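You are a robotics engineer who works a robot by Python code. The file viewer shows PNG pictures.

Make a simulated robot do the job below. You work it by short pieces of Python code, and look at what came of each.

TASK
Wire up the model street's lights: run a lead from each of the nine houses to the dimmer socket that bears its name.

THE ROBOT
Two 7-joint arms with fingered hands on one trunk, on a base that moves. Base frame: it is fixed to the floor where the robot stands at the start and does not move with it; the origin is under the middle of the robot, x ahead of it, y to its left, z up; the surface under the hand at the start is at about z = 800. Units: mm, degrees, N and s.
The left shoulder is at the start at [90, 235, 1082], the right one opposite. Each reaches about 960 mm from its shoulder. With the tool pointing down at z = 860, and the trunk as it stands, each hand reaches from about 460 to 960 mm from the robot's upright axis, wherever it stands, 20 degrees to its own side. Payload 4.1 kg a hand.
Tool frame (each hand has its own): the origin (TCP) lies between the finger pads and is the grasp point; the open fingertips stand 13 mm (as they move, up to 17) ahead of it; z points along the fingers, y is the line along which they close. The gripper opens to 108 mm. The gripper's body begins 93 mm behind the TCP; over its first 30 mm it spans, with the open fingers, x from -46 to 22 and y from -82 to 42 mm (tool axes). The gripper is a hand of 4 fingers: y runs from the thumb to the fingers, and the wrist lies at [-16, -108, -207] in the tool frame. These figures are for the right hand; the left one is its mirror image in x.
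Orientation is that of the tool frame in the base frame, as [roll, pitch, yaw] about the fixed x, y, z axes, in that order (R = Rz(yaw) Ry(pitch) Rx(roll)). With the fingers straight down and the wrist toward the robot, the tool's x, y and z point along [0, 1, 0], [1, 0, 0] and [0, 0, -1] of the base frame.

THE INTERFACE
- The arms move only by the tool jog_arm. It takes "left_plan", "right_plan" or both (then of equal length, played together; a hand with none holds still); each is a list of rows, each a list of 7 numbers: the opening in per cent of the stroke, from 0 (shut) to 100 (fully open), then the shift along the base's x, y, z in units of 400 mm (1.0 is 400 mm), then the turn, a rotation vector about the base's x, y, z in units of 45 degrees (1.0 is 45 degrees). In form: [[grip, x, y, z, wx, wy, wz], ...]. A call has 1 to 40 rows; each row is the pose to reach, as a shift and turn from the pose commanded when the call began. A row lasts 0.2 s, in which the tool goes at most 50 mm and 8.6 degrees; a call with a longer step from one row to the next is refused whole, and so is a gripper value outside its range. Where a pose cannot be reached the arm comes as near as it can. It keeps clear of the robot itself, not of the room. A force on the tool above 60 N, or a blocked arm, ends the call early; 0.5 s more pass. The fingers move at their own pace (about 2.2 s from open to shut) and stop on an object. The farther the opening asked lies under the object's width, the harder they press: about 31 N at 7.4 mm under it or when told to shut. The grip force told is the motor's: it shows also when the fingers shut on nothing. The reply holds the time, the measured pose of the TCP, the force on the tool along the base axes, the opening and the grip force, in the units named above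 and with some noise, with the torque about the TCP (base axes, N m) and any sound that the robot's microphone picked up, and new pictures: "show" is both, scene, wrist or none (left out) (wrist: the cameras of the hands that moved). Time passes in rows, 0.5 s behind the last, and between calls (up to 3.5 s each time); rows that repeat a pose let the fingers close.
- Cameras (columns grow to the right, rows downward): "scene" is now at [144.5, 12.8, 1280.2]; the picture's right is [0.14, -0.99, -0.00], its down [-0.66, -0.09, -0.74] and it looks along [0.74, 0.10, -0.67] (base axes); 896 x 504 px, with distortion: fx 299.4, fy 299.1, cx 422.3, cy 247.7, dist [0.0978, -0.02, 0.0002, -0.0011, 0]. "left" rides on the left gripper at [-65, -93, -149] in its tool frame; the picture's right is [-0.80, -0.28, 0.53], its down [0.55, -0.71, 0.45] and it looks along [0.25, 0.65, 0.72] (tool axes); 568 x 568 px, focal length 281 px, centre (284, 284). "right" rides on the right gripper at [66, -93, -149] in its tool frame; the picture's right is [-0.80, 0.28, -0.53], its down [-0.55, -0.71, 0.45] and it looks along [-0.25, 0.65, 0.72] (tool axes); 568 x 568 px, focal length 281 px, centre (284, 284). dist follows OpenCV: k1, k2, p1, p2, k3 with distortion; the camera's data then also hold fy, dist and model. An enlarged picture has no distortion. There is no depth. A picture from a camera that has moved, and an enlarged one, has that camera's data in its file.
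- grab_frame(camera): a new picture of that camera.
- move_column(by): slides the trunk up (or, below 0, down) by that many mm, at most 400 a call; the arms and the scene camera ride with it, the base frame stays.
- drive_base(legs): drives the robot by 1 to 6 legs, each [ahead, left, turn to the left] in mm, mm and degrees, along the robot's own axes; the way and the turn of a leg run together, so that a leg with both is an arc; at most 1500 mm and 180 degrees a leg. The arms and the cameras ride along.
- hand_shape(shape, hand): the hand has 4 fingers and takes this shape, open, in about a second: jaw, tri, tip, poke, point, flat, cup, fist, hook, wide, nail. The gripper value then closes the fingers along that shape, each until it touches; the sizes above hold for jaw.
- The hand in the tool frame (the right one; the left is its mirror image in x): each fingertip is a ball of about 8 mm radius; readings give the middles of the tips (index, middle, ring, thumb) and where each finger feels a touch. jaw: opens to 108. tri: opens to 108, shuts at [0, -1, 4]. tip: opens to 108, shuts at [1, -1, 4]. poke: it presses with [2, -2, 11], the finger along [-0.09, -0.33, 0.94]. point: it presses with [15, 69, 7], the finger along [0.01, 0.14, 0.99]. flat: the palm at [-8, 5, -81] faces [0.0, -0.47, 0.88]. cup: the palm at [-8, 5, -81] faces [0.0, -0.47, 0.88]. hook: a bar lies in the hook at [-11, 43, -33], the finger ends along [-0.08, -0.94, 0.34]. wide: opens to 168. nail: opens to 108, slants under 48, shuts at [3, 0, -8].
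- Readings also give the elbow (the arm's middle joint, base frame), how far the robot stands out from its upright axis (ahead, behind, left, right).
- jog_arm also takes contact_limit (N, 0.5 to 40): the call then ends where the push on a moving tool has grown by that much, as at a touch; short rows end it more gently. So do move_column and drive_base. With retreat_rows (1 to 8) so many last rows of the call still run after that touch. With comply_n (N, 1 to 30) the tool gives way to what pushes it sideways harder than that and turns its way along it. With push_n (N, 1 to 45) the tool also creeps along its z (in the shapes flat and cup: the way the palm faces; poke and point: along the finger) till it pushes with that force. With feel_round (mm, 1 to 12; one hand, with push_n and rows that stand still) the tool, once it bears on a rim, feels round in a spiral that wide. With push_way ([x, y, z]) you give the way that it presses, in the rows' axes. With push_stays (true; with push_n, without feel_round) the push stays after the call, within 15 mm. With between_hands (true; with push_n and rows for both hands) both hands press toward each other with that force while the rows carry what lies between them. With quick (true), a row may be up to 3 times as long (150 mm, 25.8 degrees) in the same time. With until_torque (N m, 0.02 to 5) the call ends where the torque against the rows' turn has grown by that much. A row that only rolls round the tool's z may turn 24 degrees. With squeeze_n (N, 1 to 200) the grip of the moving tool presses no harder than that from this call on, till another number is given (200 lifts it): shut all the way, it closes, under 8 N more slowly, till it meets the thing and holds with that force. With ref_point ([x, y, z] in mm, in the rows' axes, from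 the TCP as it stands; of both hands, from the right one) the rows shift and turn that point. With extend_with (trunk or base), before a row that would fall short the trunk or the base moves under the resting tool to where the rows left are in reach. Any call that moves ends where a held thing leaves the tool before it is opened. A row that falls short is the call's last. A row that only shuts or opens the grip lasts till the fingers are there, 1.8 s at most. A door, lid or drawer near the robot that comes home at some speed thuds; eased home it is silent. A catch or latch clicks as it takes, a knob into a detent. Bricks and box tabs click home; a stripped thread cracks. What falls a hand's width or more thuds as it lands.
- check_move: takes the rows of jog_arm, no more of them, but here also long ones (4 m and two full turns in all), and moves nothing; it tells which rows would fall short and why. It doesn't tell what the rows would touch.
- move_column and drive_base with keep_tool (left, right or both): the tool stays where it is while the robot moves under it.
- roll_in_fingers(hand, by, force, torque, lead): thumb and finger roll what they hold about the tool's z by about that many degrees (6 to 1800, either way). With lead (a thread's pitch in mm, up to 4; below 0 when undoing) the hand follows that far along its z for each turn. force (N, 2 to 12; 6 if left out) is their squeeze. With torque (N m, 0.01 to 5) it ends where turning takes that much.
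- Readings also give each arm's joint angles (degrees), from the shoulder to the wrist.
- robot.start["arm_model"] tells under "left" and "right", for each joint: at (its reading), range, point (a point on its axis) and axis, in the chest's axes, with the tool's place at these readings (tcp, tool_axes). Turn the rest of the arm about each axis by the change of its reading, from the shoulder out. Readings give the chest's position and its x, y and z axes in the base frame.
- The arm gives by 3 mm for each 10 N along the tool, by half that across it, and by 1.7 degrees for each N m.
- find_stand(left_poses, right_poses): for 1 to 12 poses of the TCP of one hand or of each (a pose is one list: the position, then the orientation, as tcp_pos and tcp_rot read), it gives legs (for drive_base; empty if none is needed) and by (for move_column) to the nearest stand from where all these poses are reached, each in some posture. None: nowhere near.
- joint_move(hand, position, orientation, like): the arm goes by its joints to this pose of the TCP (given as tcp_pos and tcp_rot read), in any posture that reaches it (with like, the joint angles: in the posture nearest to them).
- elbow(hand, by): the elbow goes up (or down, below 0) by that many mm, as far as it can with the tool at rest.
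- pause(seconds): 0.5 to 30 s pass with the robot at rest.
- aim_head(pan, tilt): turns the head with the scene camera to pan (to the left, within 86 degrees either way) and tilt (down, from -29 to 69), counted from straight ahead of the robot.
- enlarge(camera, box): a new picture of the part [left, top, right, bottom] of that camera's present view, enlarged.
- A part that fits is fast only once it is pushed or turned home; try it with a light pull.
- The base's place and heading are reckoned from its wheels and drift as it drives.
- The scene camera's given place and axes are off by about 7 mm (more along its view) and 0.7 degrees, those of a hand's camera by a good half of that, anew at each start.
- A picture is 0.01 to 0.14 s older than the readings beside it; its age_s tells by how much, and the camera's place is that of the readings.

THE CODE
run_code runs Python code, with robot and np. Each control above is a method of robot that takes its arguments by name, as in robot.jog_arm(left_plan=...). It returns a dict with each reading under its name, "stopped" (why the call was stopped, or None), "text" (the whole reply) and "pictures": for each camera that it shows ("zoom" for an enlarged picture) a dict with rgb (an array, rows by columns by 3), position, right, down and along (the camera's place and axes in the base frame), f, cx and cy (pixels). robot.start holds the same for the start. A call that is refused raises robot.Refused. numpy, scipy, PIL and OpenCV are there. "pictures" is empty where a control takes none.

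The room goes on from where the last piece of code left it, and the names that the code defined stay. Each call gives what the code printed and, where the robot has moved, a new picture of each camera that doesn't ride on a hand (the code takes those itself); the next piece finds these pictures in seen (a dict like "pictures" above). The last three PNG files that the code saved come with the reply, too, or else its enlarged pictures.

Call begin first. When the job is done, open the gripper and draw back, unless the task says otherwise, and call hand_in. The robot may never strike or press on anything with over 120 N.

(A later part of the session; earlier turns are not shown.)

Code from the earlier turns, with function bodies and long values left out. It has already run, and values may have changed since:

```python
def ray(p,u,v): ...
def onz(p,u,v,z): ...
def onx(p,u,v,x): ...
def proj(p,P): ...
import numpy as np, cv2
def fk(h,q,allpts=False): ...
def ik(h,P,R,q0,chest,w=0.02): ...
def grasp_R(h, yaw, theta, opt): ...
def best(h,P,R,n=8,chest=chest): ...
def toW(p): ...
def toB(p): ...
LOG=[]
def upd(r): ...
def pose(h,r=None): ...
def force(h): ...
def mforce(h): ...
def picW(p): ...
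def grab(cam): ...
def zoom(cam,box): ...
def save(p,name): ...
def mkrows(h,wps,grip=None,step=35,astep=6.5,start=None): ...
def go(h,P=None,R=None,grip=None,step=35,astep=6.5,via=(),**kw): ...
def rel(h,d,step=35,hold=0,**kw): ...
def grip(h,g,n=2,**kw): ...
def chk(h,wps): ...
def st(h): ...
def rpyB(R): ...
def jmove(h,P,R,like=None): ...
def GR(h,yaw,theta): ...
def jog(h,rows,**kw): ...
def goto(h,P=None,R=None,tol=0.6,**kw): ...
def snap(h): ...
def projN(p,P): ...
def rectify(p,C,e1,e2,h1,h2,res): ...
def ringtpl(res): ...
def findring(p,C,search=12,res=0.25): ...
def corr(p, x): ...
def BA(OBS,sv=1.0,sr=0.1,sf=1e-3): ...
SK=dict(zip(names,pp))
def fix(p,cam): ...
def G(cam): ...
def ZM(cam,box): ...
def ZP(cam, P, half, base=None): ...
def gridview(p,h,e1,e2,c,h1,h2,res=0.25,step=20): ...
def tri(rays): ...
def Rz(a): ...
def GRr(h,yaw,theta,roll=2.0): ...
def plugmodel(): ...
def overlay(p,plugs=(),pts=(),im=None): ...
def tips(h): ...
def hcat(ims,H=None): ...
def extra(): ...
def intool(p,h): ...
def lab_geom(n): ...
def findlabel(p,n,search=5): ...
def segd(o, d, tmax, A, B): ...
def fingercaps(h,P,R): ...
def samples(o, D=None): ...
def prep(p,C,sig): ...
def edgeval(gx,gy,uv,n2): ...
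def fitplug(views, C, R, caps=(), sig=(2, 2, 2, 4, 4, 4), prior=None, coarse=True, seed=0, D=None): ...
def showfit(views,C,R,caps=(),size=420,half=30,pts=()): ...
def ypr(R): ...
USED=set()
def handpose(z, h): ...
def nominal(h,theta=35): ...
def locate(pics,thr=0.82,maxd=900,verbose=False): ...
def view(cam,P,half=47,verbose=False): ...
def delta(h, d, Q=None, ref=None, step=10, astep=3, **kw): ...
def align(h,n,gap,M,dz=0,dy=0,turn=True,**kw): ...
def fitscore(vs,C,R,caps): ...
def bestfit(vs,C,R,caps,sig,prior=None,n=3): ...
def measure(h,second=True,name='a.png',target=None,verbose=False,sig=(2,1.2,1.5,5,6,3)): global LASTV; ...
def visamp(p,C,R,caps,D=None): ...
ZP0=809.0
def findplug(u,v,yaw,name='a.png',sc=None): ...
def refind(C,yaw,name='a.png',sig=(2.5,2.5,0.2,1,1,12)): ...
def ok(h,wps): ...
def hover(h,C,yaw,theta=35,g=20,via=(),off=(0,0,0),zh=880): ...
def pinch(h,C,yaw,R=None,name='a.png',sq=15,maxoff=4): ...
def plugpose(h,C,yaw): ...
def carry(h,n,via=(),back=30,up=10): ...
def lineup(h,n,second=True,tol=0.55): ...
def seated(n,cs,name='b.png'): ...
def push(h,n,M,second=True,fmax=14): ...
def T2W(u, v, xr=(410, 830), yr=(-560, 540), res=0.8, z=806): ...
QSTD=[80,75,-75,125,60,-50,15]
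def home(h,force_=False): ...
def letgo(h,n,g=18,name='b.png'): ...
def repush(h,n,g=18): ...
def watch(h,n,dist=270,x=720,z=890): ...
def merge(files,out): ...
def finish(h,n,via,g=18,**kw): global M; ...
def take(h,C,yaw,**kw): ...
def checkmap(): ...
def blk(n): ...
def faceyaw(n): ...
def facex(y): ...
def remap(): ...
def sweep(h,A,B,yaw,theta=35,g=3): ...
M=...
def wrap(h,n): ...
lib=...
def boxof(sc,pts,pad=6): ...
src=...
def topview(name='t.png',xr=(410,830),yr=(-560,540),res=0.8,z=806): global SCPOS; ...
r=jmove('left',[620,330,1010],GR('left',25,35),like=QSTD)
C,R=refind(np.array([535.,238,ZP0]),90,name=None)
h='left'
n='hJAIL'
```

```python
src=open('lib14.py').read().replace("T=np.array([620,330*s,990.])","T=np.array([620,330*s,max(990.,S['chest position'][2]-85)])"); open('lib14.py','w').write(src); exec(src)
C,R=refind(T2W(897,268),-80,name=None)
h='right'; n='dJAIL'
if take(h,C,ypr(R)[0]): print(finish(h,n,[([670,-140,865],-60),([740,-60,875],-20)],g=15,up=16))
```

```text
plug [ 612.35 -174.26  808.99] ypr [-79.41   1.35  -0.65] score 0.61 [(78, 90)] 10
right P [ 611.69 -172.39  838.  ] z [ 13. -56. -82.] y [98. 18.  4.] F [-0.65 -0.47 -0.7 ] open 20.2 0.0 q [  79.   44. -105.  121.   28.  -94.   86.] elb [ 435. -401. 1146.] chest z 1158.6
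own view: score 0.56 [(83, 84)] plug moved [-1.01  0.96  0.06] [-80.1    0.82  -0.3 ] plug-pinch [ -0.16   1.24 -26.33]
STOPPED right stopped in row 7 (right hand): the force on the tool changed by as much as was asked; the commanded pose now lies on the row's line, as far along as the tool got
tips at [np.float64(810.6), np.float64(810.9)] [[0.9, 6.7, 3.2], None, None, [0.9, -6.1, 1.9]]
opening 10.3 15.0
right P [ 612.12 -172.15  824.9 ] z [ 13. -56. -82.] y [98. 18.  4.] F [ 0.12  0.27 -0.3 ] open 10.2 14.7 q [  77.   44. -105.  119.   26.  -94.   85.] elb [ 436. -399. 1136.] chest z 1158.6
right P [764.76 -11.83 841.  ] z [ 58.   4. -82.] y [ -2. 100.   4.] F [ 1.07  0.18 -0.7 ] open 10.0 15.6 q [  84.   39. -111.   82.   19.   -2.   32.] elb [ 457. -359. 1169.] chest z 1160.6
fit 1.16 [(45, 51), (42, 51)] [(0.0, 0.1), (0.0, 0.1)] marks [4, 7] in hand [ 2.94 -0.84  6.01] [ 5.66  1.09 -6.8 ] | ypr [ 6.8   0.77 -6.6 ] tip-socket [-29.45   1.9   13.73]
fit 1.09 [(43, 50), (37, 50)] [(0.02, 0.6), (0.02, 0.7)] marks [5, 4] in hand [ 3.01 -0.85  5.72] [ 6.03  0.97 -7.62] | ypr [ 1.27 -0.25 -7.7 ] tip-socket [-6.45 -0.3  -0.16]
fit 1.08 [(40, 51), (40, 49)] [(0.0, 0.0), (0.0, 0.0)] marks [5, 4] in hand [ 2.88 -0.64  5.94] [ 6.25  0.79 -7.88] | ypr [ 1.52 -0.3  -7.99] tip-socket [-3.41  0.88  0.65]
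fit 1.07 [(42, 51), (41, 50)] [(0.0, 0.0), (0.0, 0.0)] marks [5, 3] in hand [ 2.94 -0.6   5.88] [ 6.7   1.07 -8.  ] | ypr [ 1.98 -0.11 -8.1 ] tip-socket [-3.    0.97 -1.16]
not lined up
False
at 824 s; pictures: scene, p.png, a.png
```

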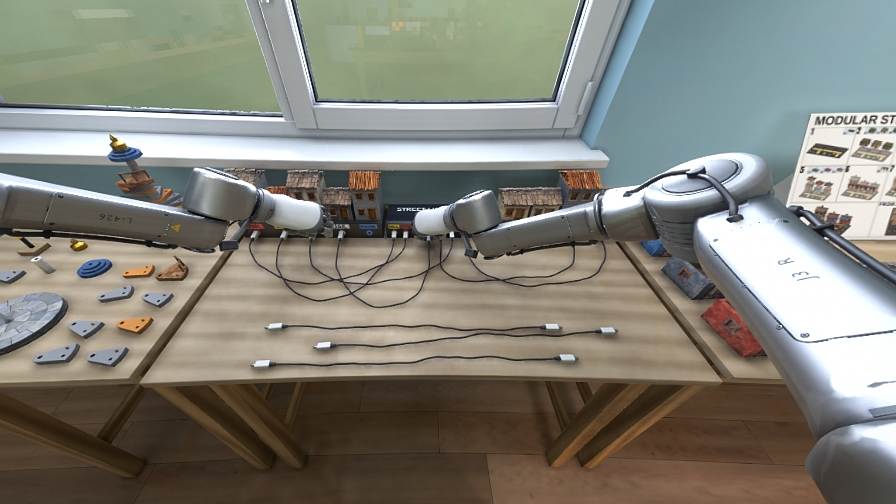

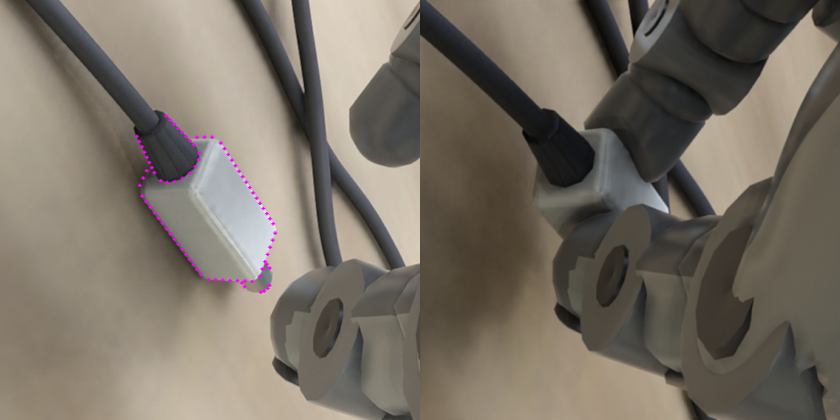

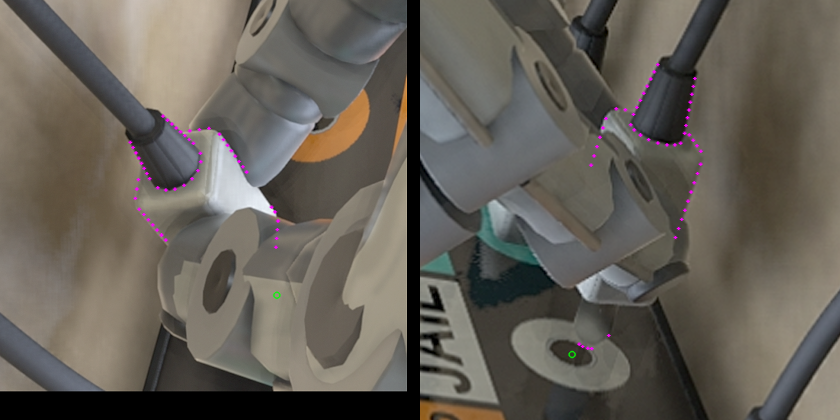

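```python
def trim(h,n,M,tries=4,tol=0.8):
    ax=Rz(faceyaw(n))[:,0]
    for i in range(tries):
        e=M[0]+M[1][:,0]*22.5-SK[n]; d=e@ax; lat=e-d*ax
        if np.linalg.norm(lat)<tol and d>-5: break
        rel(h,-lat*0.7+ax*(-2.8-d)*0.7,step=3,hold=2)
        M=measure(h,True,target=n,sig=(1,1,1,2,3,2))
    return M
src=open('lib16.py').read().replace("M=lineup(h,n); e=","M=trim(h,n,lineup(h,n),tol=0.95); e="); open('lib16.py','w').write(src); exec(src)
M=trim(h,n,M); e=M[0]+M[1][:,0]*22.5-SK[n]
if np.hypot(e[1],e[2])<1.0 and push(h,n,M):
    letgo(h,n,15)
    if n in USED: wrap(h,n)
```

```text
fit 1.06 [(42, 50), (43, 50)] [(0.0, 0.0), (0.0, 0.0)] marks [4, 3] in hand [ 2.83 -0.52  6.16] [ 6.39  1.14 -8.02] | ypr [ 1.53 -0.09 -8.12] tip-socket [-3.83 -0.94  0.05]
fit 1.07 [(42, 51), (39, 49)] [(0.0, 0.0), (0.0, 0.0)] marks [4, 3] in hand [ 2.85 -0.48  5.97] [ 6.92  0.91 -8.07] | ypr [ 2.12 -0.31 -8.19] tip-socket [-3.42  0.4   0.11]
fit 1.06 [(35, 51), (41, 44)] [(0.0, 0.1), (0.0, 0.0)] marks [4, 2] in hand [2.51 0.51 5.28] [ 1.99  3.88 -5.93] | ypr [-2.46  3.03 -5.93] tip-socket [4.06 0.9  0.39]
fit 1.08 [(46, 52), (37, 44)] [(0.0, 0.0), (0.0, 0.0)] marks [4, 2] in hand [ 2.55 -0.21  4.96] [ 4.27  0.97 -3.66] | ypr [ 0.04 -0.05 -3.59] tip-socket [7.48 0.02 0.29]
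  ! heard: snap
-1.4:[-0.2  0.1 -0.1] 0.6:[-0.7  1.4  0.5] 2.6:[-2.1  1.1  0.3] 4.6:[-3.8  1.6  0. ] 6.6:[-7.3  2.2  0.4] fix[ 0.  -1.  -0.9]:[-6.3  3.2  0.9] 8.6:[-9.5  3.4  1.4] fix[ 0.  -0.3  0. ]:[-6.7  3.8  1. ] 10.1:[-7.6  3.9  1. ] 11.6:[-8.2  3.6  1. ] +:[-7.9  2.6  1.1] +:[-9.6  2.7  0.9] +:[-12.8   1.1   2.1] SNAP
ease [array([-2.3,  1.5,  0.4])]
dJAIL gap 0.56 [ 0.52 -0.47  4.13] [(58, 77), (71, 78)]
L: total [1.  0.1]..[1.2 0.1] yaw 1.03 res 0.14; D: total [1.3 0. ]..[1.2 0. ] yaw 0.96 res 0.14; R: total [-0.4 -0.6]..[ 3.1 -0.6] yaw 0.75 res 0.08
at 857 s; pictures: scene, m.png, t.png
```

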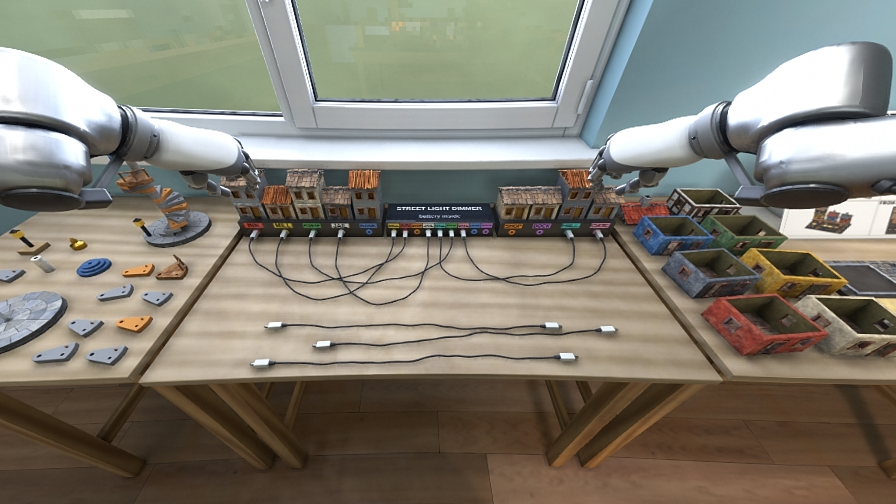

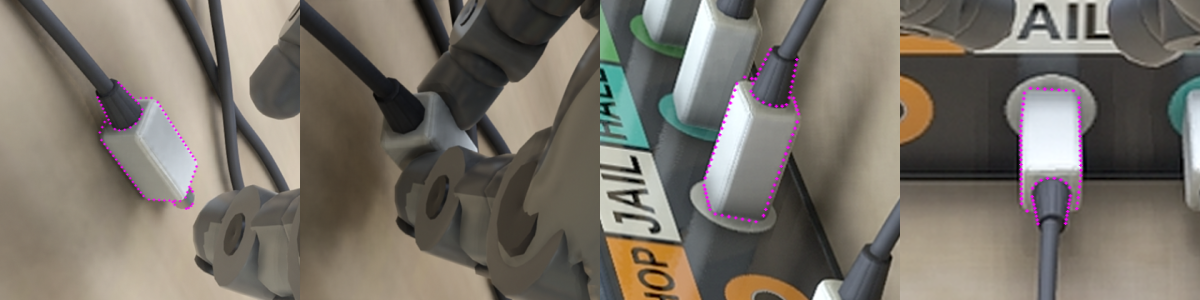

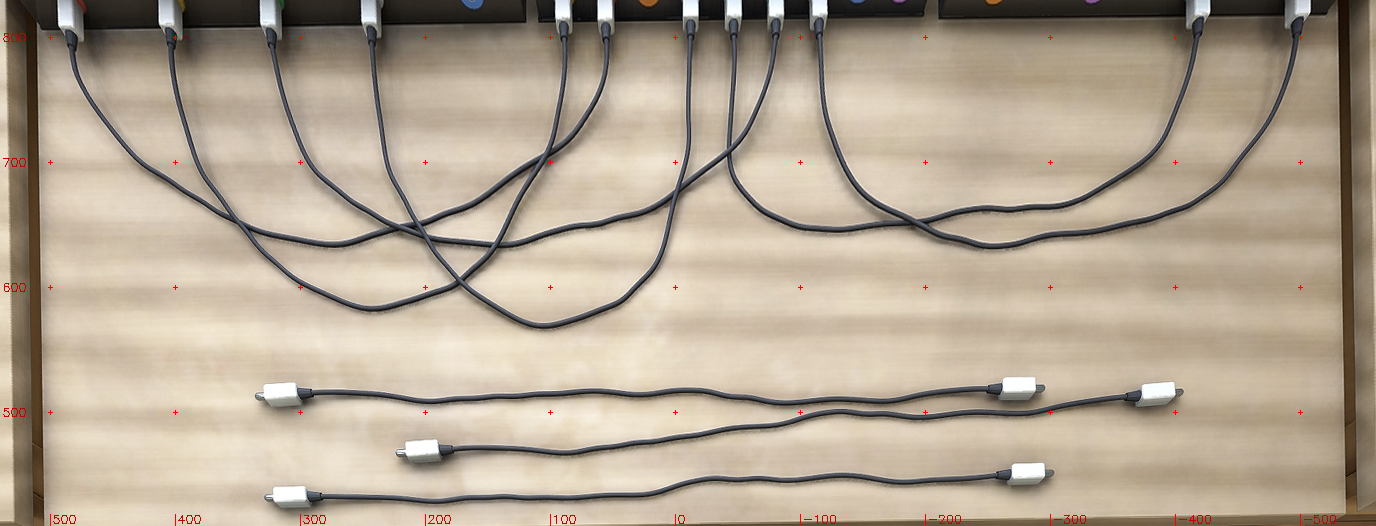

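```python
C,R=refind(T2W(281,394),92,name=None)
h='left'; n='hBANK'
if take(h,C,ypr(R)[0]): print(finish(h,n,[([600,340,865],80),([735,335,885],55),([750,200,875],10)]))
```

```text
plug [513.22 312.09 809.  ] ypr [93.3   1.23  0.98] score 0.58 [(74, 88)] 9
left P [512.56 309.38 839.  ] z [ -0.  57. -82.] y [100.   5.   3.] F [ 0.93 -0.86 -0.2 ] open 19.8 0.0 q [  84.   62. -122.  138.   26.  -96.  102.] elb [ 381.  483. 1204.] chest z 1153.9
own view: score 0.57 [(79, 84)] plug moved [ 0.03 -0.71  0.22] [93.86  0.34  0.35] plug-pinch [  1.03  -0.83 -27.3 ]
STOPPED left stopped in row 9 (left hand): the force on the tool changed by as much as was asked; the commanded pose now lies on the row's line, as far along as the tool got
tips at [np.float64(809.8), np.float64(811.8)] [[-1.3, 4.5, 5.0], None, None, [0.4, -6.9, 3.7]]
opening 6.8 7.0
left P [512.17 309.23 823.8 ] z [ -1.  58. -82.] y [100.   6.   3.] F [-0.32  0.26  0.9 ] open 6.8 6.8 q [  82.   60. -123.  137.   25.  -96.  103.] elb [ 383.  478. 1192.] chest z 1155.9
left P [759.07 157.26 836.5 ] z [ 57.  -2. -82.] y [   2. -100.    4.] F [-0.14  1.16  0.4 ] open 7.1 7.0 q [  78.   55. -108.   83.    0.    9.   42.] elb [ 403.  452. 1163.] chest z 1158.0
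fit 1.17 [(47, 51), (43, 51)] [(0.0, 0.0), (0.01, 0.0)] marks [1, 7] in hand [-1.62 -0.27  6.03] [-1.17 -0.72  2.77] | ypr [-0.34 -0.79  2.53] tip-socket [-33.23  -0.65  10.13]
fit 1.14 [(47, 55), (42, 47)] [(0.0, 0.0), (0.0, 0.0)] marks [2, 7] in hand [-1.95 -1.37  4.72] [-1.45 -0.57  2.95] | ypr [ 0.93 -0.37  2.58] tip-socket [-7.18 -0.63  2.28]
fit 1.14 [(50, 55), (34, 47)] [(0.0, 0.2), (0.0, 0.0)] marks [2, 5] in hand [-1.56 -0.9   5.38] [-0.61 -0.92  3.14] | ypr [ 1.78 -0.02  2.73] tip-socket [-2.72  1.35 -1.14]
fit 1.14 [(50, 55), (42, 47)] [(0.0, 0.0), (0.0, 0.0)] marks [2, 6] in hand [-1.66 -1.11  5.28] [-0.56 -0.98  3.31] | ypr [ 1.79 -0.12  2.94] tip-socket [-2.57 -0.22 -0.47]
fit 1.15 [(49, 55), (33, 43)] [(0.0, 0.1), (0.0, 0.1)] marks [3, 6] in hand [-2.32 -1.6   3.5 ] [ 0.46 -1.84  2.53] | ypr [ 2.74 -0.95  2.11] tip-socket [4.2  0.68 0.65]
fit 1.14 [(49, 55), (33, 43)] [(0.0, 0.0), (0.0, 0.1)] marks [3, 6] in hand [-2.31 -1.37  3.53] [ 1.08 -1.99  2.07] | ypr [ 3.34 -1.08  1.63] tip-socket [5.14 1.27 0.75]
  ! heard: snap
-0.6:[ 0.   0.4 -0.2] 1.4:[-1.2 -0.1  0.2] 3.4:[-2.5 -0.3  0.2] 5.4:[-5.3 -0.5  0.8] 7.4:[-7.1 -0.4  1.2] fix[-0.   0.6  0.3]:[-7.4  0.   1.1] 8.9:[-9.6  0.2  1.6] fix[-0.   0.8  0.4]:[-9.7 -0.1  1.7] 10.4:[-9.6 -0.5  1.9] 11.9:[-7.6 -0.1  1.4] +:[-9.   0.5  1. ] +:[-11.4   0.5   1.6] +:[-12.3   1.2   2.3] SNAP
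ease [array([-2.5, -0.8, -0.3])]
hBANK gap 0.45 [ 1.05 -0.38 -1.89] [(66, 77), (75, 78)]
posture [ 134.9   87.7 -148.5  109.1  -52.1   14.5  115.2]
left P [ 619.91  330.86 1071.5 ] z [ 52.  24. -82.] y [ 42. -91.   0.] F [-0.62 -0.16  0.3 ] open 22.3 0.1 q [ 78.  96. -75. 130.  72. -38. -10.] elb [ 196.  586. 1268.] chest z 1155.6
L: total [ 0.9 -0.3]..[ 1.1 -0.3] yaw 1.04 res 0.17; D: total [1.2 0.1]..[1.1 0.1] yaw 0.97 res 0.07; R: total [-0.5 -0.5]..[ 3.  -0.5] yaw 0.76 res 0.09
True
at 918 s; pictures: scene, m.png, t.png
```

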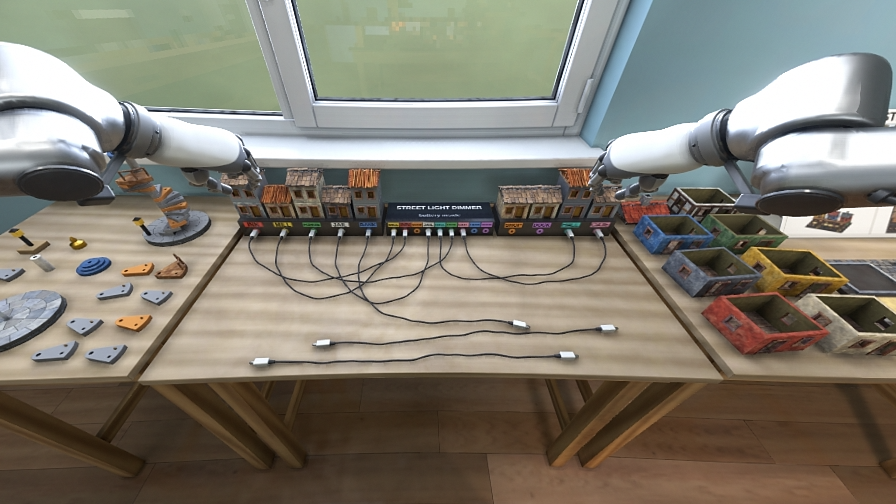

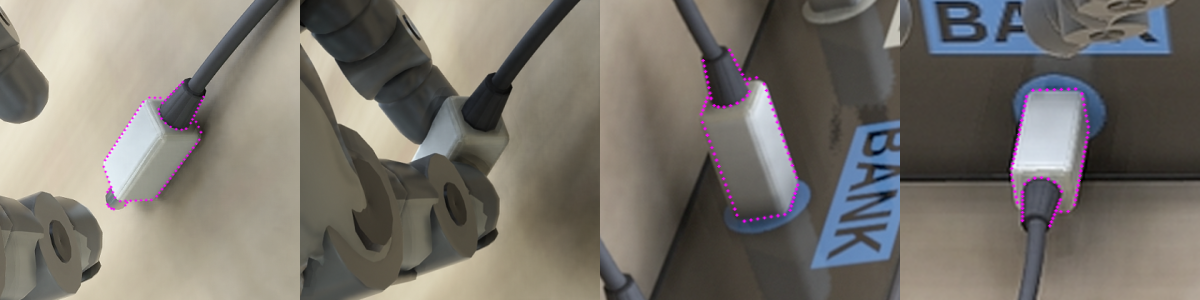

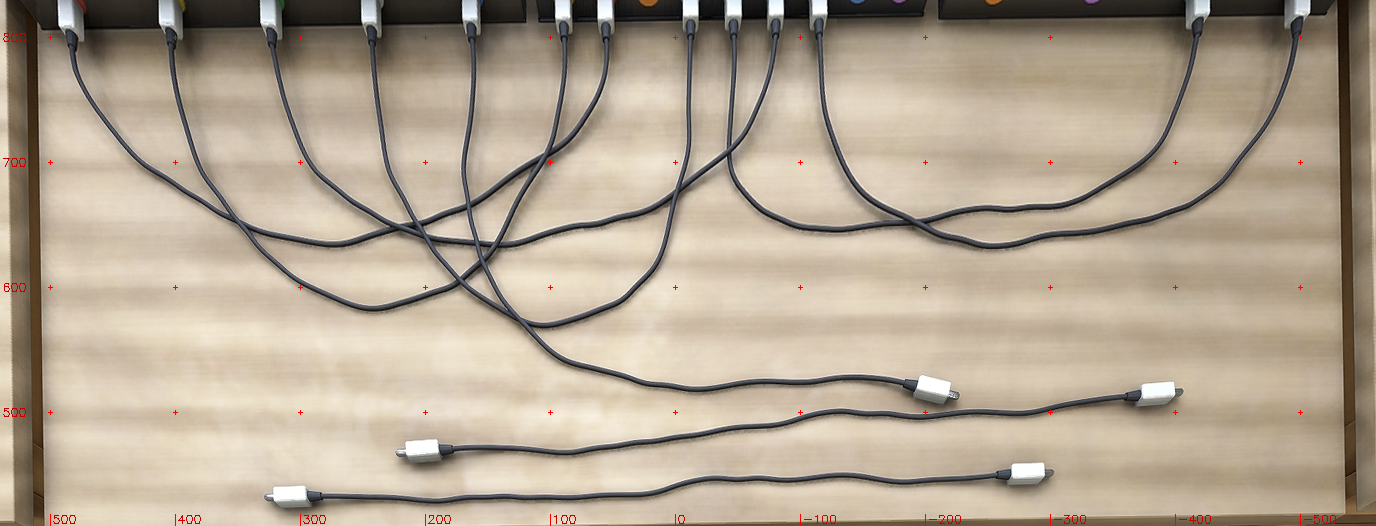

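```python
C,R=refind(T2W(934,390),-104,name=None)
h='right'; n='dBANK'
print(take(h,C,ypr(R)[0],g=38))
```

```text
plug [ 516.93 -204.38  808.98] ypr [-102.85    1.15   -0.7 ] score 0.61 [(73, 90)] 9
right P [ 517.24 -202.52  836.6 ] z [-10. -57. -82.] y [ 97. -22.   3.] F [-0.72  0.1   0.  ] open 37.8 0.0 q [  93.   40. -118.  132.   53. -102.  120.] elb [ 458. -353. 1215.] chest z 1155.0
own view: score 0.58 [(78, 84)] plug moved [ 0.55  2.61 -0.19] [-103.18    1.1    -0.17] plug-pinch [ -1.01   3.24 -25.1 ]
STOPPED right stopped in row 9 (right hand): the force on the tool changed by as much as was asked; the commanded pose now lies on the row's line, as far along as the tool got
tips at [np.float64(810.1), np.float64(810.5)] [[1.0, 4.9, 3.9], None, None, [0.9, -6.9, 2.2]]
opening 0.6 14.9
right P [ 514.1  -199.25  824.4 ] z [-10. -56. -82.] y [ 97. -22.   3.] F [-0.08 -0.18  0.8 ] open 0.2 6.9 q [  92.   38. -119.  131.   52. -102.  121.] elb [ 459. -346. 1205.] chest z 1155.4
True
at 932 s; pictures: scene, p.png
```

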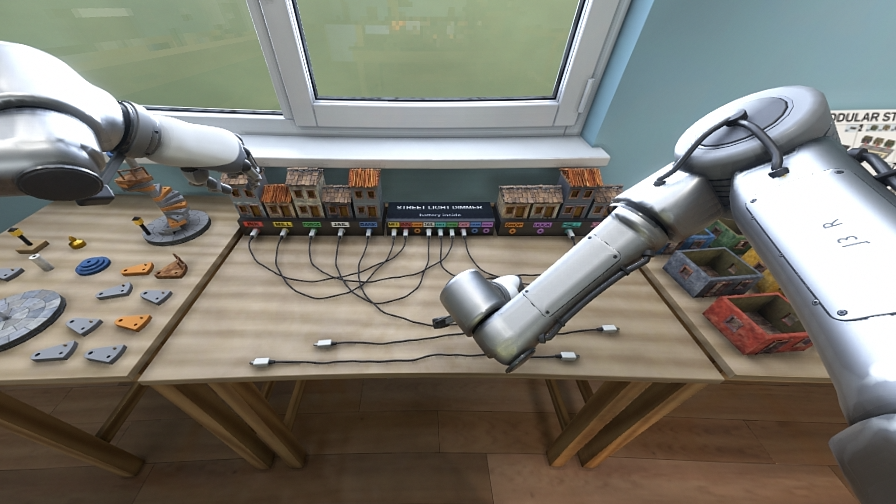

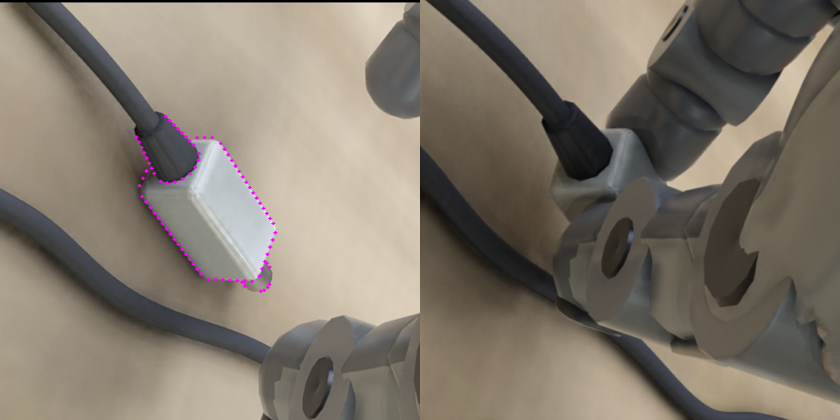

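```python
print(finish(h,n,[([540,-200,860],-95),([660,-200,870],-55),([740,-165,870],-15)],g=15,up=16))
```

```text
right P [ 765.81 -141.46  841.8 ] z [ 57.   4. -82.] y [ -2. 100.   3.] F [-0.71 -0.12  1.  ] open 0.2 6.9 q [  80.   52. -108.   80.   -6.   12.   48.] elb [ 416. -444. 1163.] chest z 1155.3
fit 1.19 [(38, 46), (55, 61)] [(0.0, 0.0), (0.0, 0.0)] marks [4, 6] in hand [-0.88  0.87  8.45] [-1.47 -1.87 -0.17] | ypr [-0.4  -1.72 -0.05] tip-socket [-25.79   3.08  15.16]
fit 1.16 [(39, 47), (58, 60)] [(0.0, 0.0), (0.0, 0.0)] marks [4, 3] in hand [-0.85  0.46  8.36] [-2.7  -1.9  -0.66] | ypr [-0.34  0.06 -0.5 ] tip-socket [-8.66  0.71 -1.76]
fit 1.10 [(36, 46), (57, 61)] [(0.0, 0.0), (0.0, 0.0)] marks [4, 3] in hand [-1.06  0.76  8.69] [-2.62 -2.13 -0.9 ] | ypr [-0.31 -0.13 -0.74] tip-socket [-2.48 -0.26  0.65]
fit 1.11 [(36, 46), (57, 61)] [(0.0, 0.0), (0.0, 0.0)] marks [4, 3] in hand [-1.04  0.65  8.53] [-2.94 -2.17 -0.91] | ypr [-0.64 -0.18 -0.77] tip-socket [-2.47 -0.63  0.68]
fit 1.06 [(32, 46), (41, 47)] [(0.0, 0.0), (0.0, 0.1)] marks [4, 3] in hand [-0.63  0.59  7.86] [-5.91 -4.8  -0.32] | ypr [-3.59 -2.71 -0.37] tip-socket [ 4.27 -0.04  0.17]
fit 1.10 [(35, 48), (41, 46)] [(0.0, 0.2), (0.0, 0.2)] marks [4, 3] in hand [-0.03  0.36  7.35] [-5.59 -2.62 -0.05] | ypr [-3.06 -0.44  0.02] tip-socket [ 5.16 -0.39  0.21]
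  ! heard: snap
-0.5:[ 0.2 -0.1 -0.2] 1.5:[-1.  -0.9  0.3] 3.5:[-1.6 -1.5  0.4] 5.5:[-3.2 -2.1  0.9] 7.5:[-6.1 -0.8  0.6] 9.0:[-7.8 -1.3  1.2] fix[ 0.  -1.1  0.7]:[-7.2 -0.2  1.1] 10.5:[-9.5 -0.   1. ] fix[ 0.  -1.3  0.1]:[-9.1  0.2  0.8] 12.0:[-9.6 -0.1  0.9] 13.5:[-7.8  0.2  0.6] +:[-8.7  0.7  0.3] +:[-12.4  -0.1   0.2] SNAP
ease [array([-1. ,  2. , -0.2])]
dBANK gap 0.28 [ 1.45 -0.82  3.71] [(59, 77), (71, 77)]
posture [ 135.6   87.9 -148.5  109.7  -55.    15.2  118.5]
right P [ 619.38 -329.45 1071.1 ] z [ 52. -24. -82.] y [42. 91.  0.] F [-0.09  0.04  0.1 ] open 16.8 0.1 q [ 77.  95. -73. 131.  70. -39.  -8.] elb [ 204. -596. 1263.] chest z 1155.2
L: total [ 0.8 -0.4]..[ 1.1 -0.4] yaw 1.05 res 0.28; D: total [ 1.1 -0. ]..[ 1. -0.] yaw 0.96 res 0.11; R: total [-0.6 -0.4]..[ 2.9 -0.4] yaw 0.75 res 0.09
True
at 979 s; pictures: scene, m.png, t.png
```

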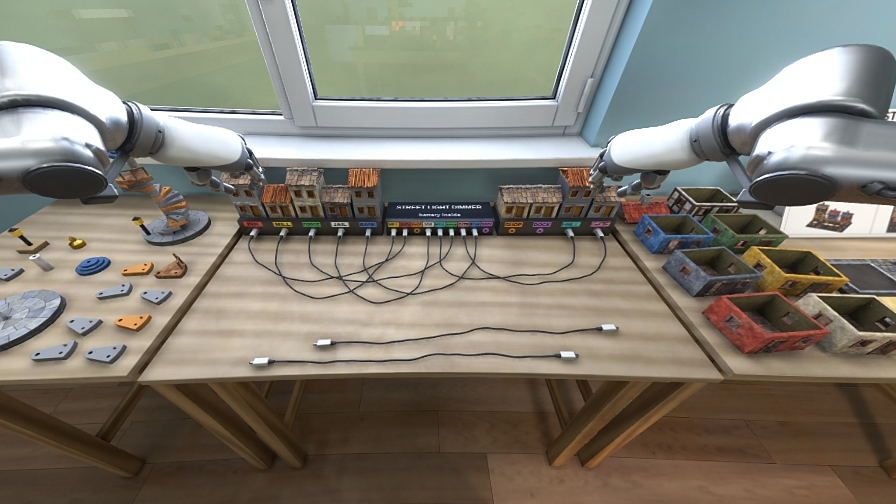

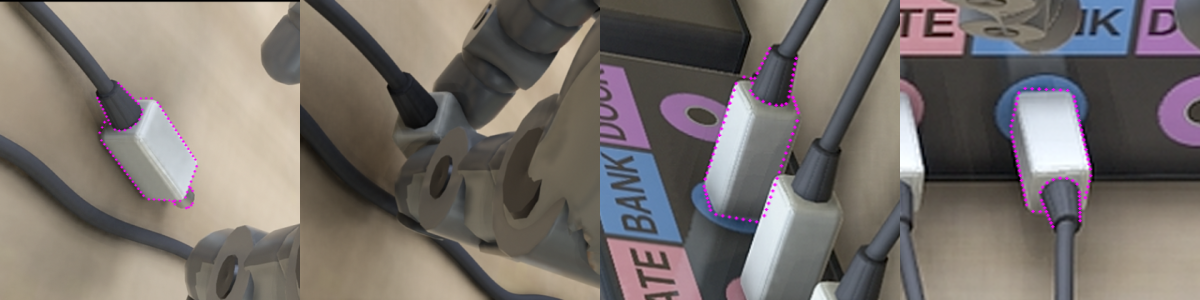

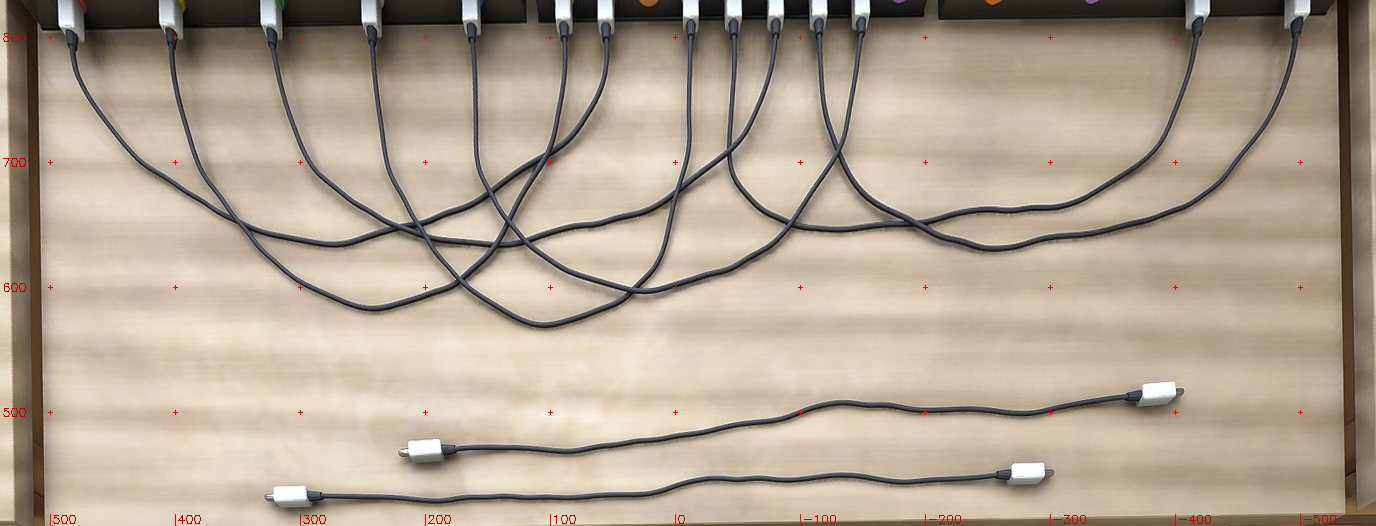

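```python
upd(robot.move_column(by=45))
C,R=refind(T2W(425,450),90,name=None)
h='left'; n='dSHOP'
if take(h,C,ypr(R)[0]): print(finish(h,n,[([520,180,865],85),([660,110,880],50),([740,45,875],12)],g=15,up=16))
```

```text
plug [468.38 197.97 809.  ] ypr [93.28  1.38  1.44] score 0.56 [(73, 90)] 3
left P [468.44 193.15 841.7 ] z [ -0.  57. -82.] y [100.   6.   4.] F [-0.28  0.35  0.6 ] open 23.5 0.1 q [  83.   39. -120.  138.   37. -109.  119.] elb [ 450.  365. 1192.] chest z 1195.4
own view: score 0.58 [(80, 84)] plug moved [-2.94 -1.61 -0.19] [93.43  0.88  0.3 ] plug-pinch [ -1.24  -1.37 -27.44]
STOPPED left stopped in row 9 (left hand): the force on the tool changed by as much as was asked; the commanded pose now lies on the row's line, as far along as the tool got
tips at [np.float64(811.1), np.float64(809.7)] [None, None, None, [-1.9, -22.7, 13.7]]
opening 6.3 15.1
left P [467.45 194.36 823.9 ] z [ -0.  58. -82.] y [100.   6.   3.] F [ 0.5  -0.11 -0.4 ] open 7.3 6.6 q [  80.   38. -121.  136.   35. -109.  119.] elb [ 451.  362. 1174.] chest z 1198.8
left P [761.85  20.5  841.3 ] z [ 58.  -2. -82.] y [   2. -100.    4.] F [ 0.95 -0.32  0.3 ] open 6.0 6.6 q [  80.   39. -110.   77.   -6.    1.   55.] elb [ 451.  359. 1174.] chest z 1191.7
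fit 1.18 [(50, 53), (43, 50)] [(0.0, 0.0), (0.0, 0.0)] marks [4, 10] in hand [-0.44 -1.14  5.64] [ 1.23 -2.22  0.51] | ypr [ 2.33 -2.34  0.41] tip-socket [-29.16   1.78  16.09]
fit 1.12 [(47, 54), (45, 50)] [(0.0, 0.0), (0.0, 0.0)] marks [4, 8] in hand [-0.24 -0.49  6.17] [-0.39 -1.63  1.03] | ypr [-0.54  0.63  1.09] tip-socket [-8.15 -3.06 -0.13]
fit 1.06 [(46, 53), (43, 49)] [(0.0, 0.0), (0.0, 0.0)] marks [4, 8] in hand [-0.3  -0.65  6.06] [ 0.13 -1.61  1.22] | ypr [0.97 0.13 0.87] tip-socket [-3.05 -1.03  0.17]
fit 1.05 [(44, 53), (40, 49)] [(0.0, 0.0), (0.0, 0.1)] marks [5, 8] in hand [-0.31 -0.64  6.05] [ 0.12 -1.53  1.48] | ypr [0.95 0.19 1.12] tip-socket [-2.41  0.56 -0.21]
fit 0.98 [(42, 51), (33, 39)] [(0.02, 0.2), (0.02, 0.2)] marks [4, 6] in hand [-0.37  0.86  5.14] [ 6.26 -1.84  0.33] | ypr [7.09 0.11 0.25] tip-socket [4.8  0.91 0.38]
fit 0.98 [(45, 56), (36, 41)] [(0.0, 0.0), (0.0, 0.0)] marks [4, 6] in hand [-0.94  0.55  4.18] [ 5.94 -3.68  0.32] | ypr [ 6.67 -1.7   0.21] tip-socket [5.46 1.34 0.83]
  ! heard: snap
-0.4:[ 0.   0.  -0.2] 1.6:[-1.7 -0.   0.5] 3.6:[-1.9  1.5  0.4] 5.6:[-3.3  0.5  0.4] 7.6:[-3.3  0.3  0.4] 9.1:[-7.2 -1.1  0.4] fix[-0.   1.3 -0. ]:[-8.2 -2.2  0.6] 10.6:[-11.5  -0.8   1.3] fix[-0.   1.2  0.4]:[-5.8 -0.9  0.8] +:[-4.3 -1.1  0.4] +:[-6.9 -1.1  0.5] +:[-9.6  0.1  1.2] +:[-10.6   0.2   2.3] SNAP
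ease [array([-2. , -2.3, -0.2])]
dSHOP gap 0.32 [ 1.02 -1.   -4.27] [(59, 77), (71, 78)]
L: total [ 1.1 -0.2]..[ 1.1 -0.2] yaw 1.01 res 0.14; D: total [ 0.9 -0. ]..[ 0.8 -0. ] yaw 0.95 res 0.08; R: total [-0.7 -0.4]..[ 2.8 -0.4] yaw 0.76 res 0.09
True
at 1040 s; pictures: scene, m.png, t.png
```

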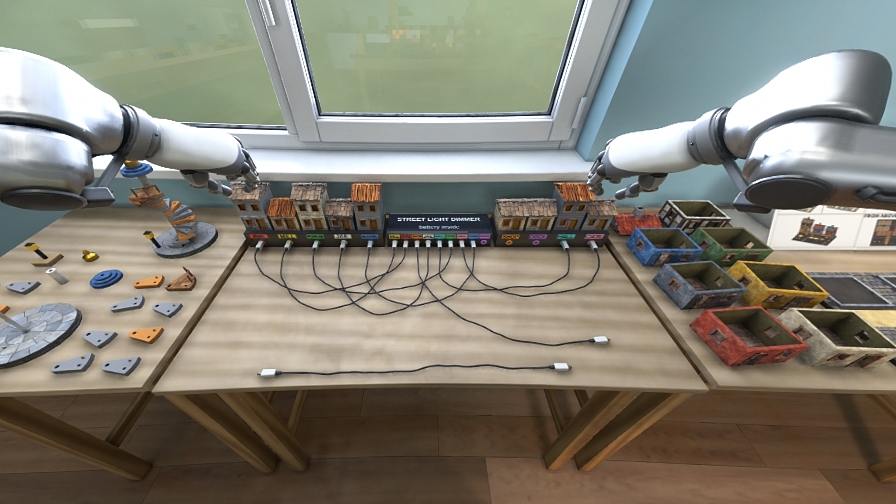

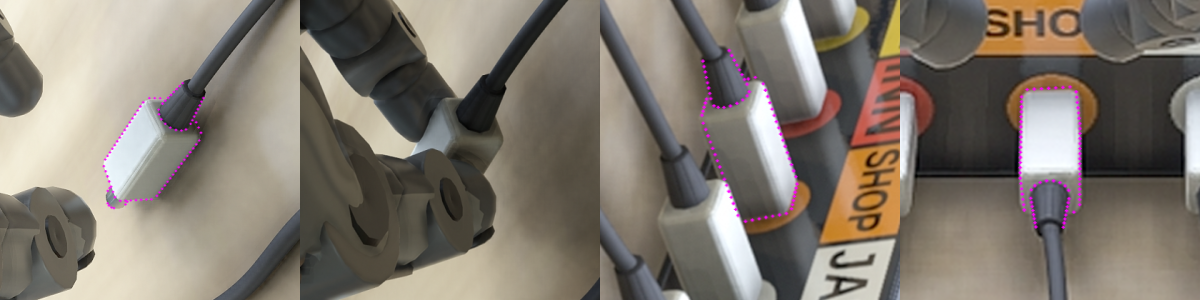

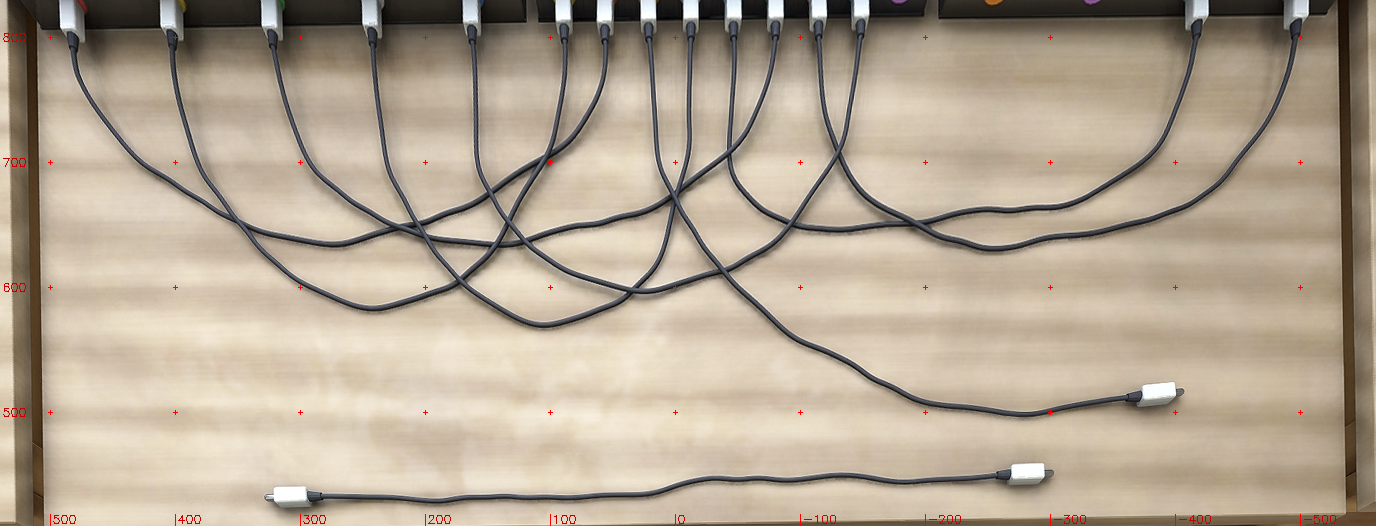

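```python
C,R=refind(T2W(1159,393),-85,name=None)
h='right'; n='hSHOP'
if take(h,C,ypr(R)[0]): print(finish(h,n,[([560,-375,865],-75),([680,-340,875],-45),([745,-275,865],-10)]))
```

```text
plug [ 513.7  -382.49  809.01] ypr [-83.71   0.87  -2.04] score 0.62 [(81, 87)] 2
right P [ 513.19 -382.04  838.9 ] z [ 10. -57. -82.] y [99. 11.  4.] F [-0.72  0.1   0.6 ] open 21.0 0.1 q [ 37.  72. -80. 132.   1. -87.  69.] elb [ 236. -582. 1108.] chest z 1202.9
own view: score 0.58 [(81, 84)] plug moved [-1.13  0.77  0.04] [-83.67   0.7   -0.32] plug-pinch [ -0.56   2.52 -27.61]
STOPPED right stopped in row 7 (right hand): the force on the tool changed by as much as was asked; the commanded pose now lies on the row's line, as far along as the tool got
tips at [np.float64(810.2), np.float64(811.4)] [[1.3, 7.0, 5.1], None, None, [1.3, -5.1, 4.6]]
opening 9.8 6.2
right P [ 512.46 -378.54  826.1 ] z [ 10. -57. -82.] y [99. 11.  4.] F [-0.3   0.79 -0.4 ] open 9.6 6.5 q [ 37.  70. -81. 130.   0. -87.  69.] elb [ 240. -576. 1104.] chest z 1202.3
right P [ 765.47 -250.28  836.7 ] z [ 57.   4. -82.] y [ -2. 100.   4.] F [-0.35 -0.28  0.5 ] open 9.0 6.7 q [  78.   56. -118.   80.   32.   18.   10.] elb [ 396. -471. 1211.] chest z 1202.4
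fit 1.29 [(46, 50), (56, 60)] [(0.0, 0.0), (0.0, 0.0)] marks [3, 4] in hand [-0.03  0.51  7.56] [-1.14 -1.53 -0.55] | ypr [-0.48 -1.08 -0.37] tip-socket [-27.75  -0.13  11.32]
fit 1.20 [(43, 49), (52, 59)] [(0.0, 0.0), (0.0, 0.0)] marks [4, 4] in hand [0.1  0.23 7.51] [-0.58 -1.25 -0.69] | ypr [ 1.31  0.33 -0.26] tip-socket [-7.41  0.5  -2.11]
fit 1.19 [(44, 49), (52, 60)] [(0.0, 0.0), (0.0, 0.0)] marks [4, 3] in hand [0.02 0.18 7.29] [-0.35 -1.6  -0.45] | ypr [ 1.46  0.04 -0.05] tip-socket [-2.79  0.15  0.15]
fit 1.10 [(40, 51), (32, 41)] [(0.0, 0.0), (0.0, 0.0)] marks [4, 2] in hand [1.36 0.34 5.46] [ 0.67 -3.23 -1.77] | ypr [ 2.59 -1.49 -1.23] tip-socket [4.73 0.14 0.2 ]
fit 1.05 [(30, 51), (34, 41)] [(0.0, 0.0), (0.0, 0.1)] marks [4, 2] in hand [1.22 0.25 5.45] [ 0.22 -1.25 -3.3 ] | ypr [ 2.16  0.5  -2.75] tip-socket [6.83 0.45 0.03]
  ! heard: snap
-0.8:[ 0.1 -0.3 -0.1] 1.2:[-1.1  0.4  0. ] 3.2:[-1.9  0.1  0.6] 5.2:[-3.2 -0.3  0.7] 7.2:[-4.7  0.6  0.4] 8.7:[-5.6  0.3  1.2] 10.2:[-7.9  0.9  1.4] fix[-0.   0.6  0.5]:[-7.   0.9  0.2] 11.7:[-8.6  1.   0.9] 13.2:[-9.7  0.5  1.2] fix[-0.   0.5 -0.2]:[-9.4  0.1  1. ] 14.7:[-8.1  1.3  1. ] 16.2:[-7.5  0.5  0.9] +:[-9.6  0.4  1. ] +:[-11.5  -0.1   1.4] SNAP
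ease [array([-0. ,  0.8, -1.5])]
hSHOP gap -0.48 [ 2.63 -0.6   2.13] [(63, 77), (71, 76)]
L: total [ 0.9 -0.3]..[ 1.1 -0.3] yaw 1.04 res 0.15; D: total [1.1 0. ]..[1. 0.] yaw 0.95 res 0.12; R: total [ 1.2 -0.3]..[ 2.7 -0.3] yaw 0.25 res 0.10
True
at 1094 s; pictures: scene, m.png, t.png
```

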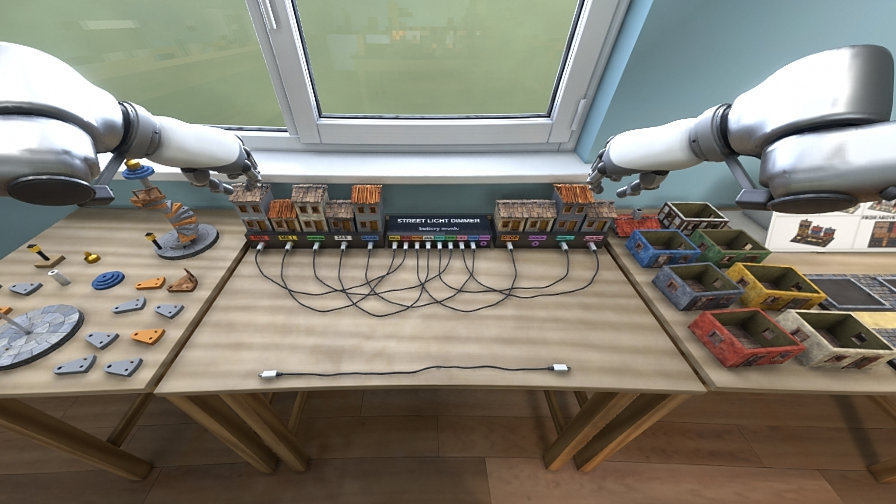

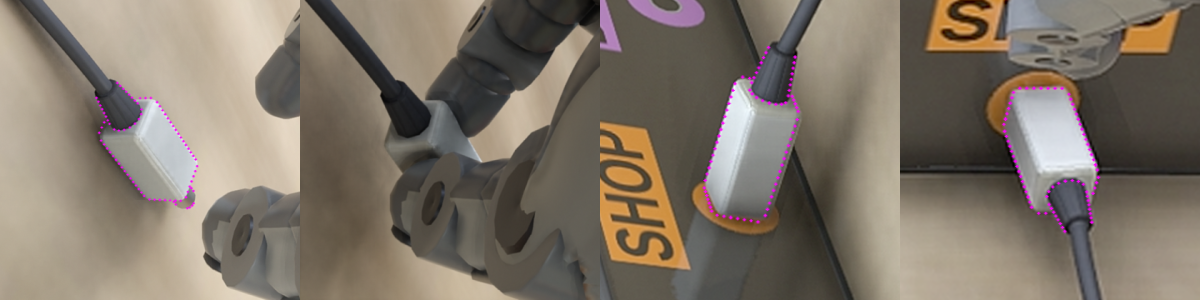

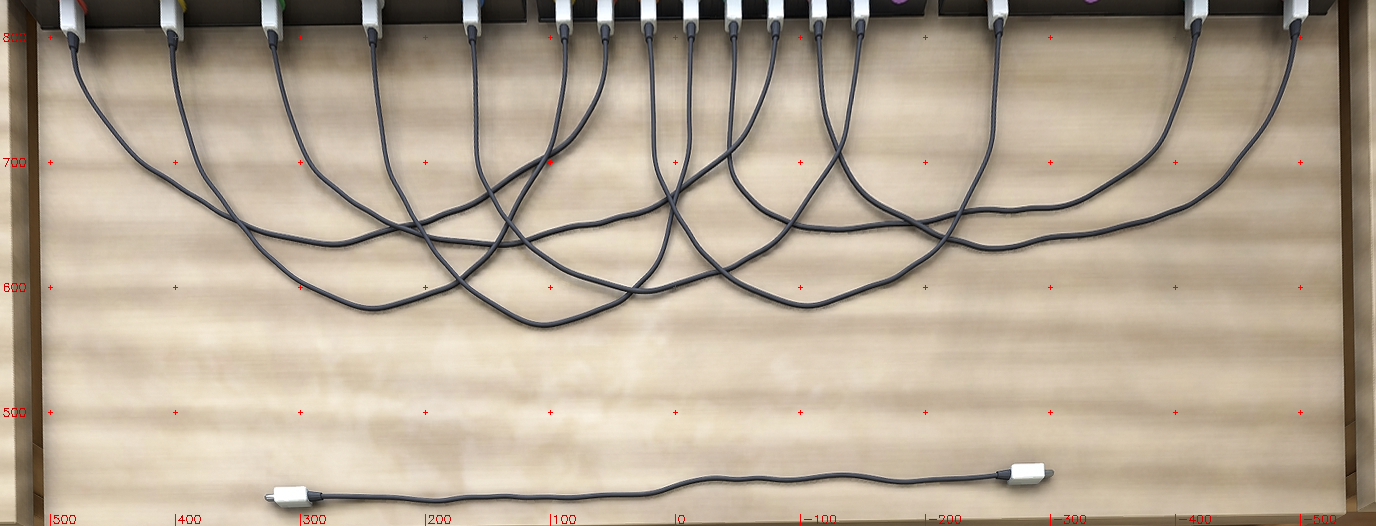

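```python
C,R=refind(T2W(290,496),90,name=None)
h='left'; n='dDOCK'
if take(h,C,ypr(R)[0],g=19): print(finish(h,n,[([480,300,860],88),([690,210,890],65),([735,0,900],30),([745,-150,880],8)],g=15,up=16))
```

```text
plug [431.64 304.61 809.  ] ypr [91.29  1.17  2.43] score 0.58 [(71, 88)] 1
left P [433.24 303.15 841.7 ] z [  2.  58. -82.] y [100.   2.   4.] F [ 0.31  0.19 -0.5 ] open 20.1 0.0 q [ -5.  12. -28. 132. -38. -97.   5.] elb [ 61. 299. 823.] chest z 1201.9
own view: score 0.54 [(80, 84)] plug moved [-0.7  -0.49  0.22] [91.43  0.51  0.41] plug-pinch [ -1.18  -0.75 -29.4 ]
STOPPED left stopped in row 9 (left hand): the force on the tool changed by as much as was asked; the commanded pose now lies on the row's line, as far along as the tool got
tips at [np.float64(810.0), np.float64(810.7)] [None, None, None, [-3.4, -22.2, 12.6]]
opening 8.0 6.7
left P [431.59 300.93 822.5 ] z [  2.  57. -82.] y [100.   2.   4.] F [-0.47  0.43 -0.6 ] open 8.0 6.9 q [ -6.  12. -28. 131. -38. -94.   8.] elb [ 54. 300. 825.] chest z 1201.8
left P [ 765.33 -178.63  842.2 ] z [ 57.  -1. -82.] y [   3. -100.    3.] F [ 0.14 -0.17 -0.5 ] open 7.6 6.8 q [ 59.   4. -55.  64.  42. -42. -36.] elb [ 412.  180. 1016.] chest z 1201.5
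fit 1.24 [(49, 52), (52, 58)] [(0.0, 0.0), (0.0, 0.0)] marks [3, 4] in hand [ 0.36 -1.06  6.82] [-2.26 -1.78  0.45] | ypr [-0.85 -1.84  0.52] tip-socket [-29.62  -1.38  17.05]
fit 1.13 [(47, 52), (42, 50)] [(0.0, 0.0), (0.0, 0.0)] marks [5, 3] in hand [ 0.36 -0.92  7.  ] [-2.31 -1.5   1.46] | ypr [0.56 0.21 1.18] tip-socket [-8.   -1.13 -0.13]
fit 1.08 [(43, 52), (42, 49)] [(0.0, 0.0), (0.0, 0.0)] marks [5, 2] in hand [ 0.21 -1.1   6.62] [-2.44 -1.71  1.85] | ypr [ 0.35 -0.03  1.58] tip-socket [-3.85  0.85  0.72]
fit 1.11 [(46, 52), (41, 49)] [(0.0, 0.0), (0.0, 0.0)] marks [5, 2] in hand [ 0.24 -1.11  6.64] [-2.37 -1.71  2.17] | ypr [0.46 0.06 1.84] tip-socket [-3.03 -0.2   0.07]
fit 0.96 [(44, 54), (29, 40)] [(0.0, 0.2), (0.0, 0.0)] marks [5, 1] in hand [-0.32 -0.29  4.99] [ 3.28 -3.62  1.49] | ypr [ 6.01 -1.81  1.38] tip-socket [3.92 0.47 0.61]
fit 1.00 [(42, 54), (34, 41)] [(0.0, 0.0), (0.0, 0.0)] marks [5, 1] in hand [-0.45 -0.49  4.72] [ 3.52 -3.29  1.28] | ypr [ 6.32 -1.28  1.19] tip-socket [4.48 1.12 1.1 ]
  ! heard: snap
-1.0:[ 0.  -0.2 -0.1] 1.0:[-1.6  0.9  0.1] 3.0:[-2.4  1.1  0.5] 5.0:[-4.9 -0.6  0.1] 7.0:[-7.5 -0.2  1. ] fix[-0.   1.2  0.4]:[-7.4  0.   0.9] 9.0:[-9.4 -0.2  1.1] fix[-0.   1.3  0.3]:[-10.1  -0.3   0.9] 10.5:[-7.7 -1.4  1.2] 12.0:[-8.  -1.2  1.1] +:[-8.  -0.8  1.1] +:[-10.7   1.6   1.5] +:[-12.1   2.1   2.6] SNAP
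ease [array([-2. , -0.7,  0.3])]
dDOCK gap 0.24 [ 1.19  0.34 11.23] [(62, 76), (36, 76)]
L: total [ 1.  -0.2]..[ 1.1 -0.2] yaw 1.03 res 0.13; D: total [1.1 0.1]..[1.  0.1] yaw 0.95 res 0.10; R: total [ 1.4 -0.2]..[ 2.8 -0.2] yaw 0.26 res 0.10
True
at 1162 s; pictures: scene, m.png, t.png
```

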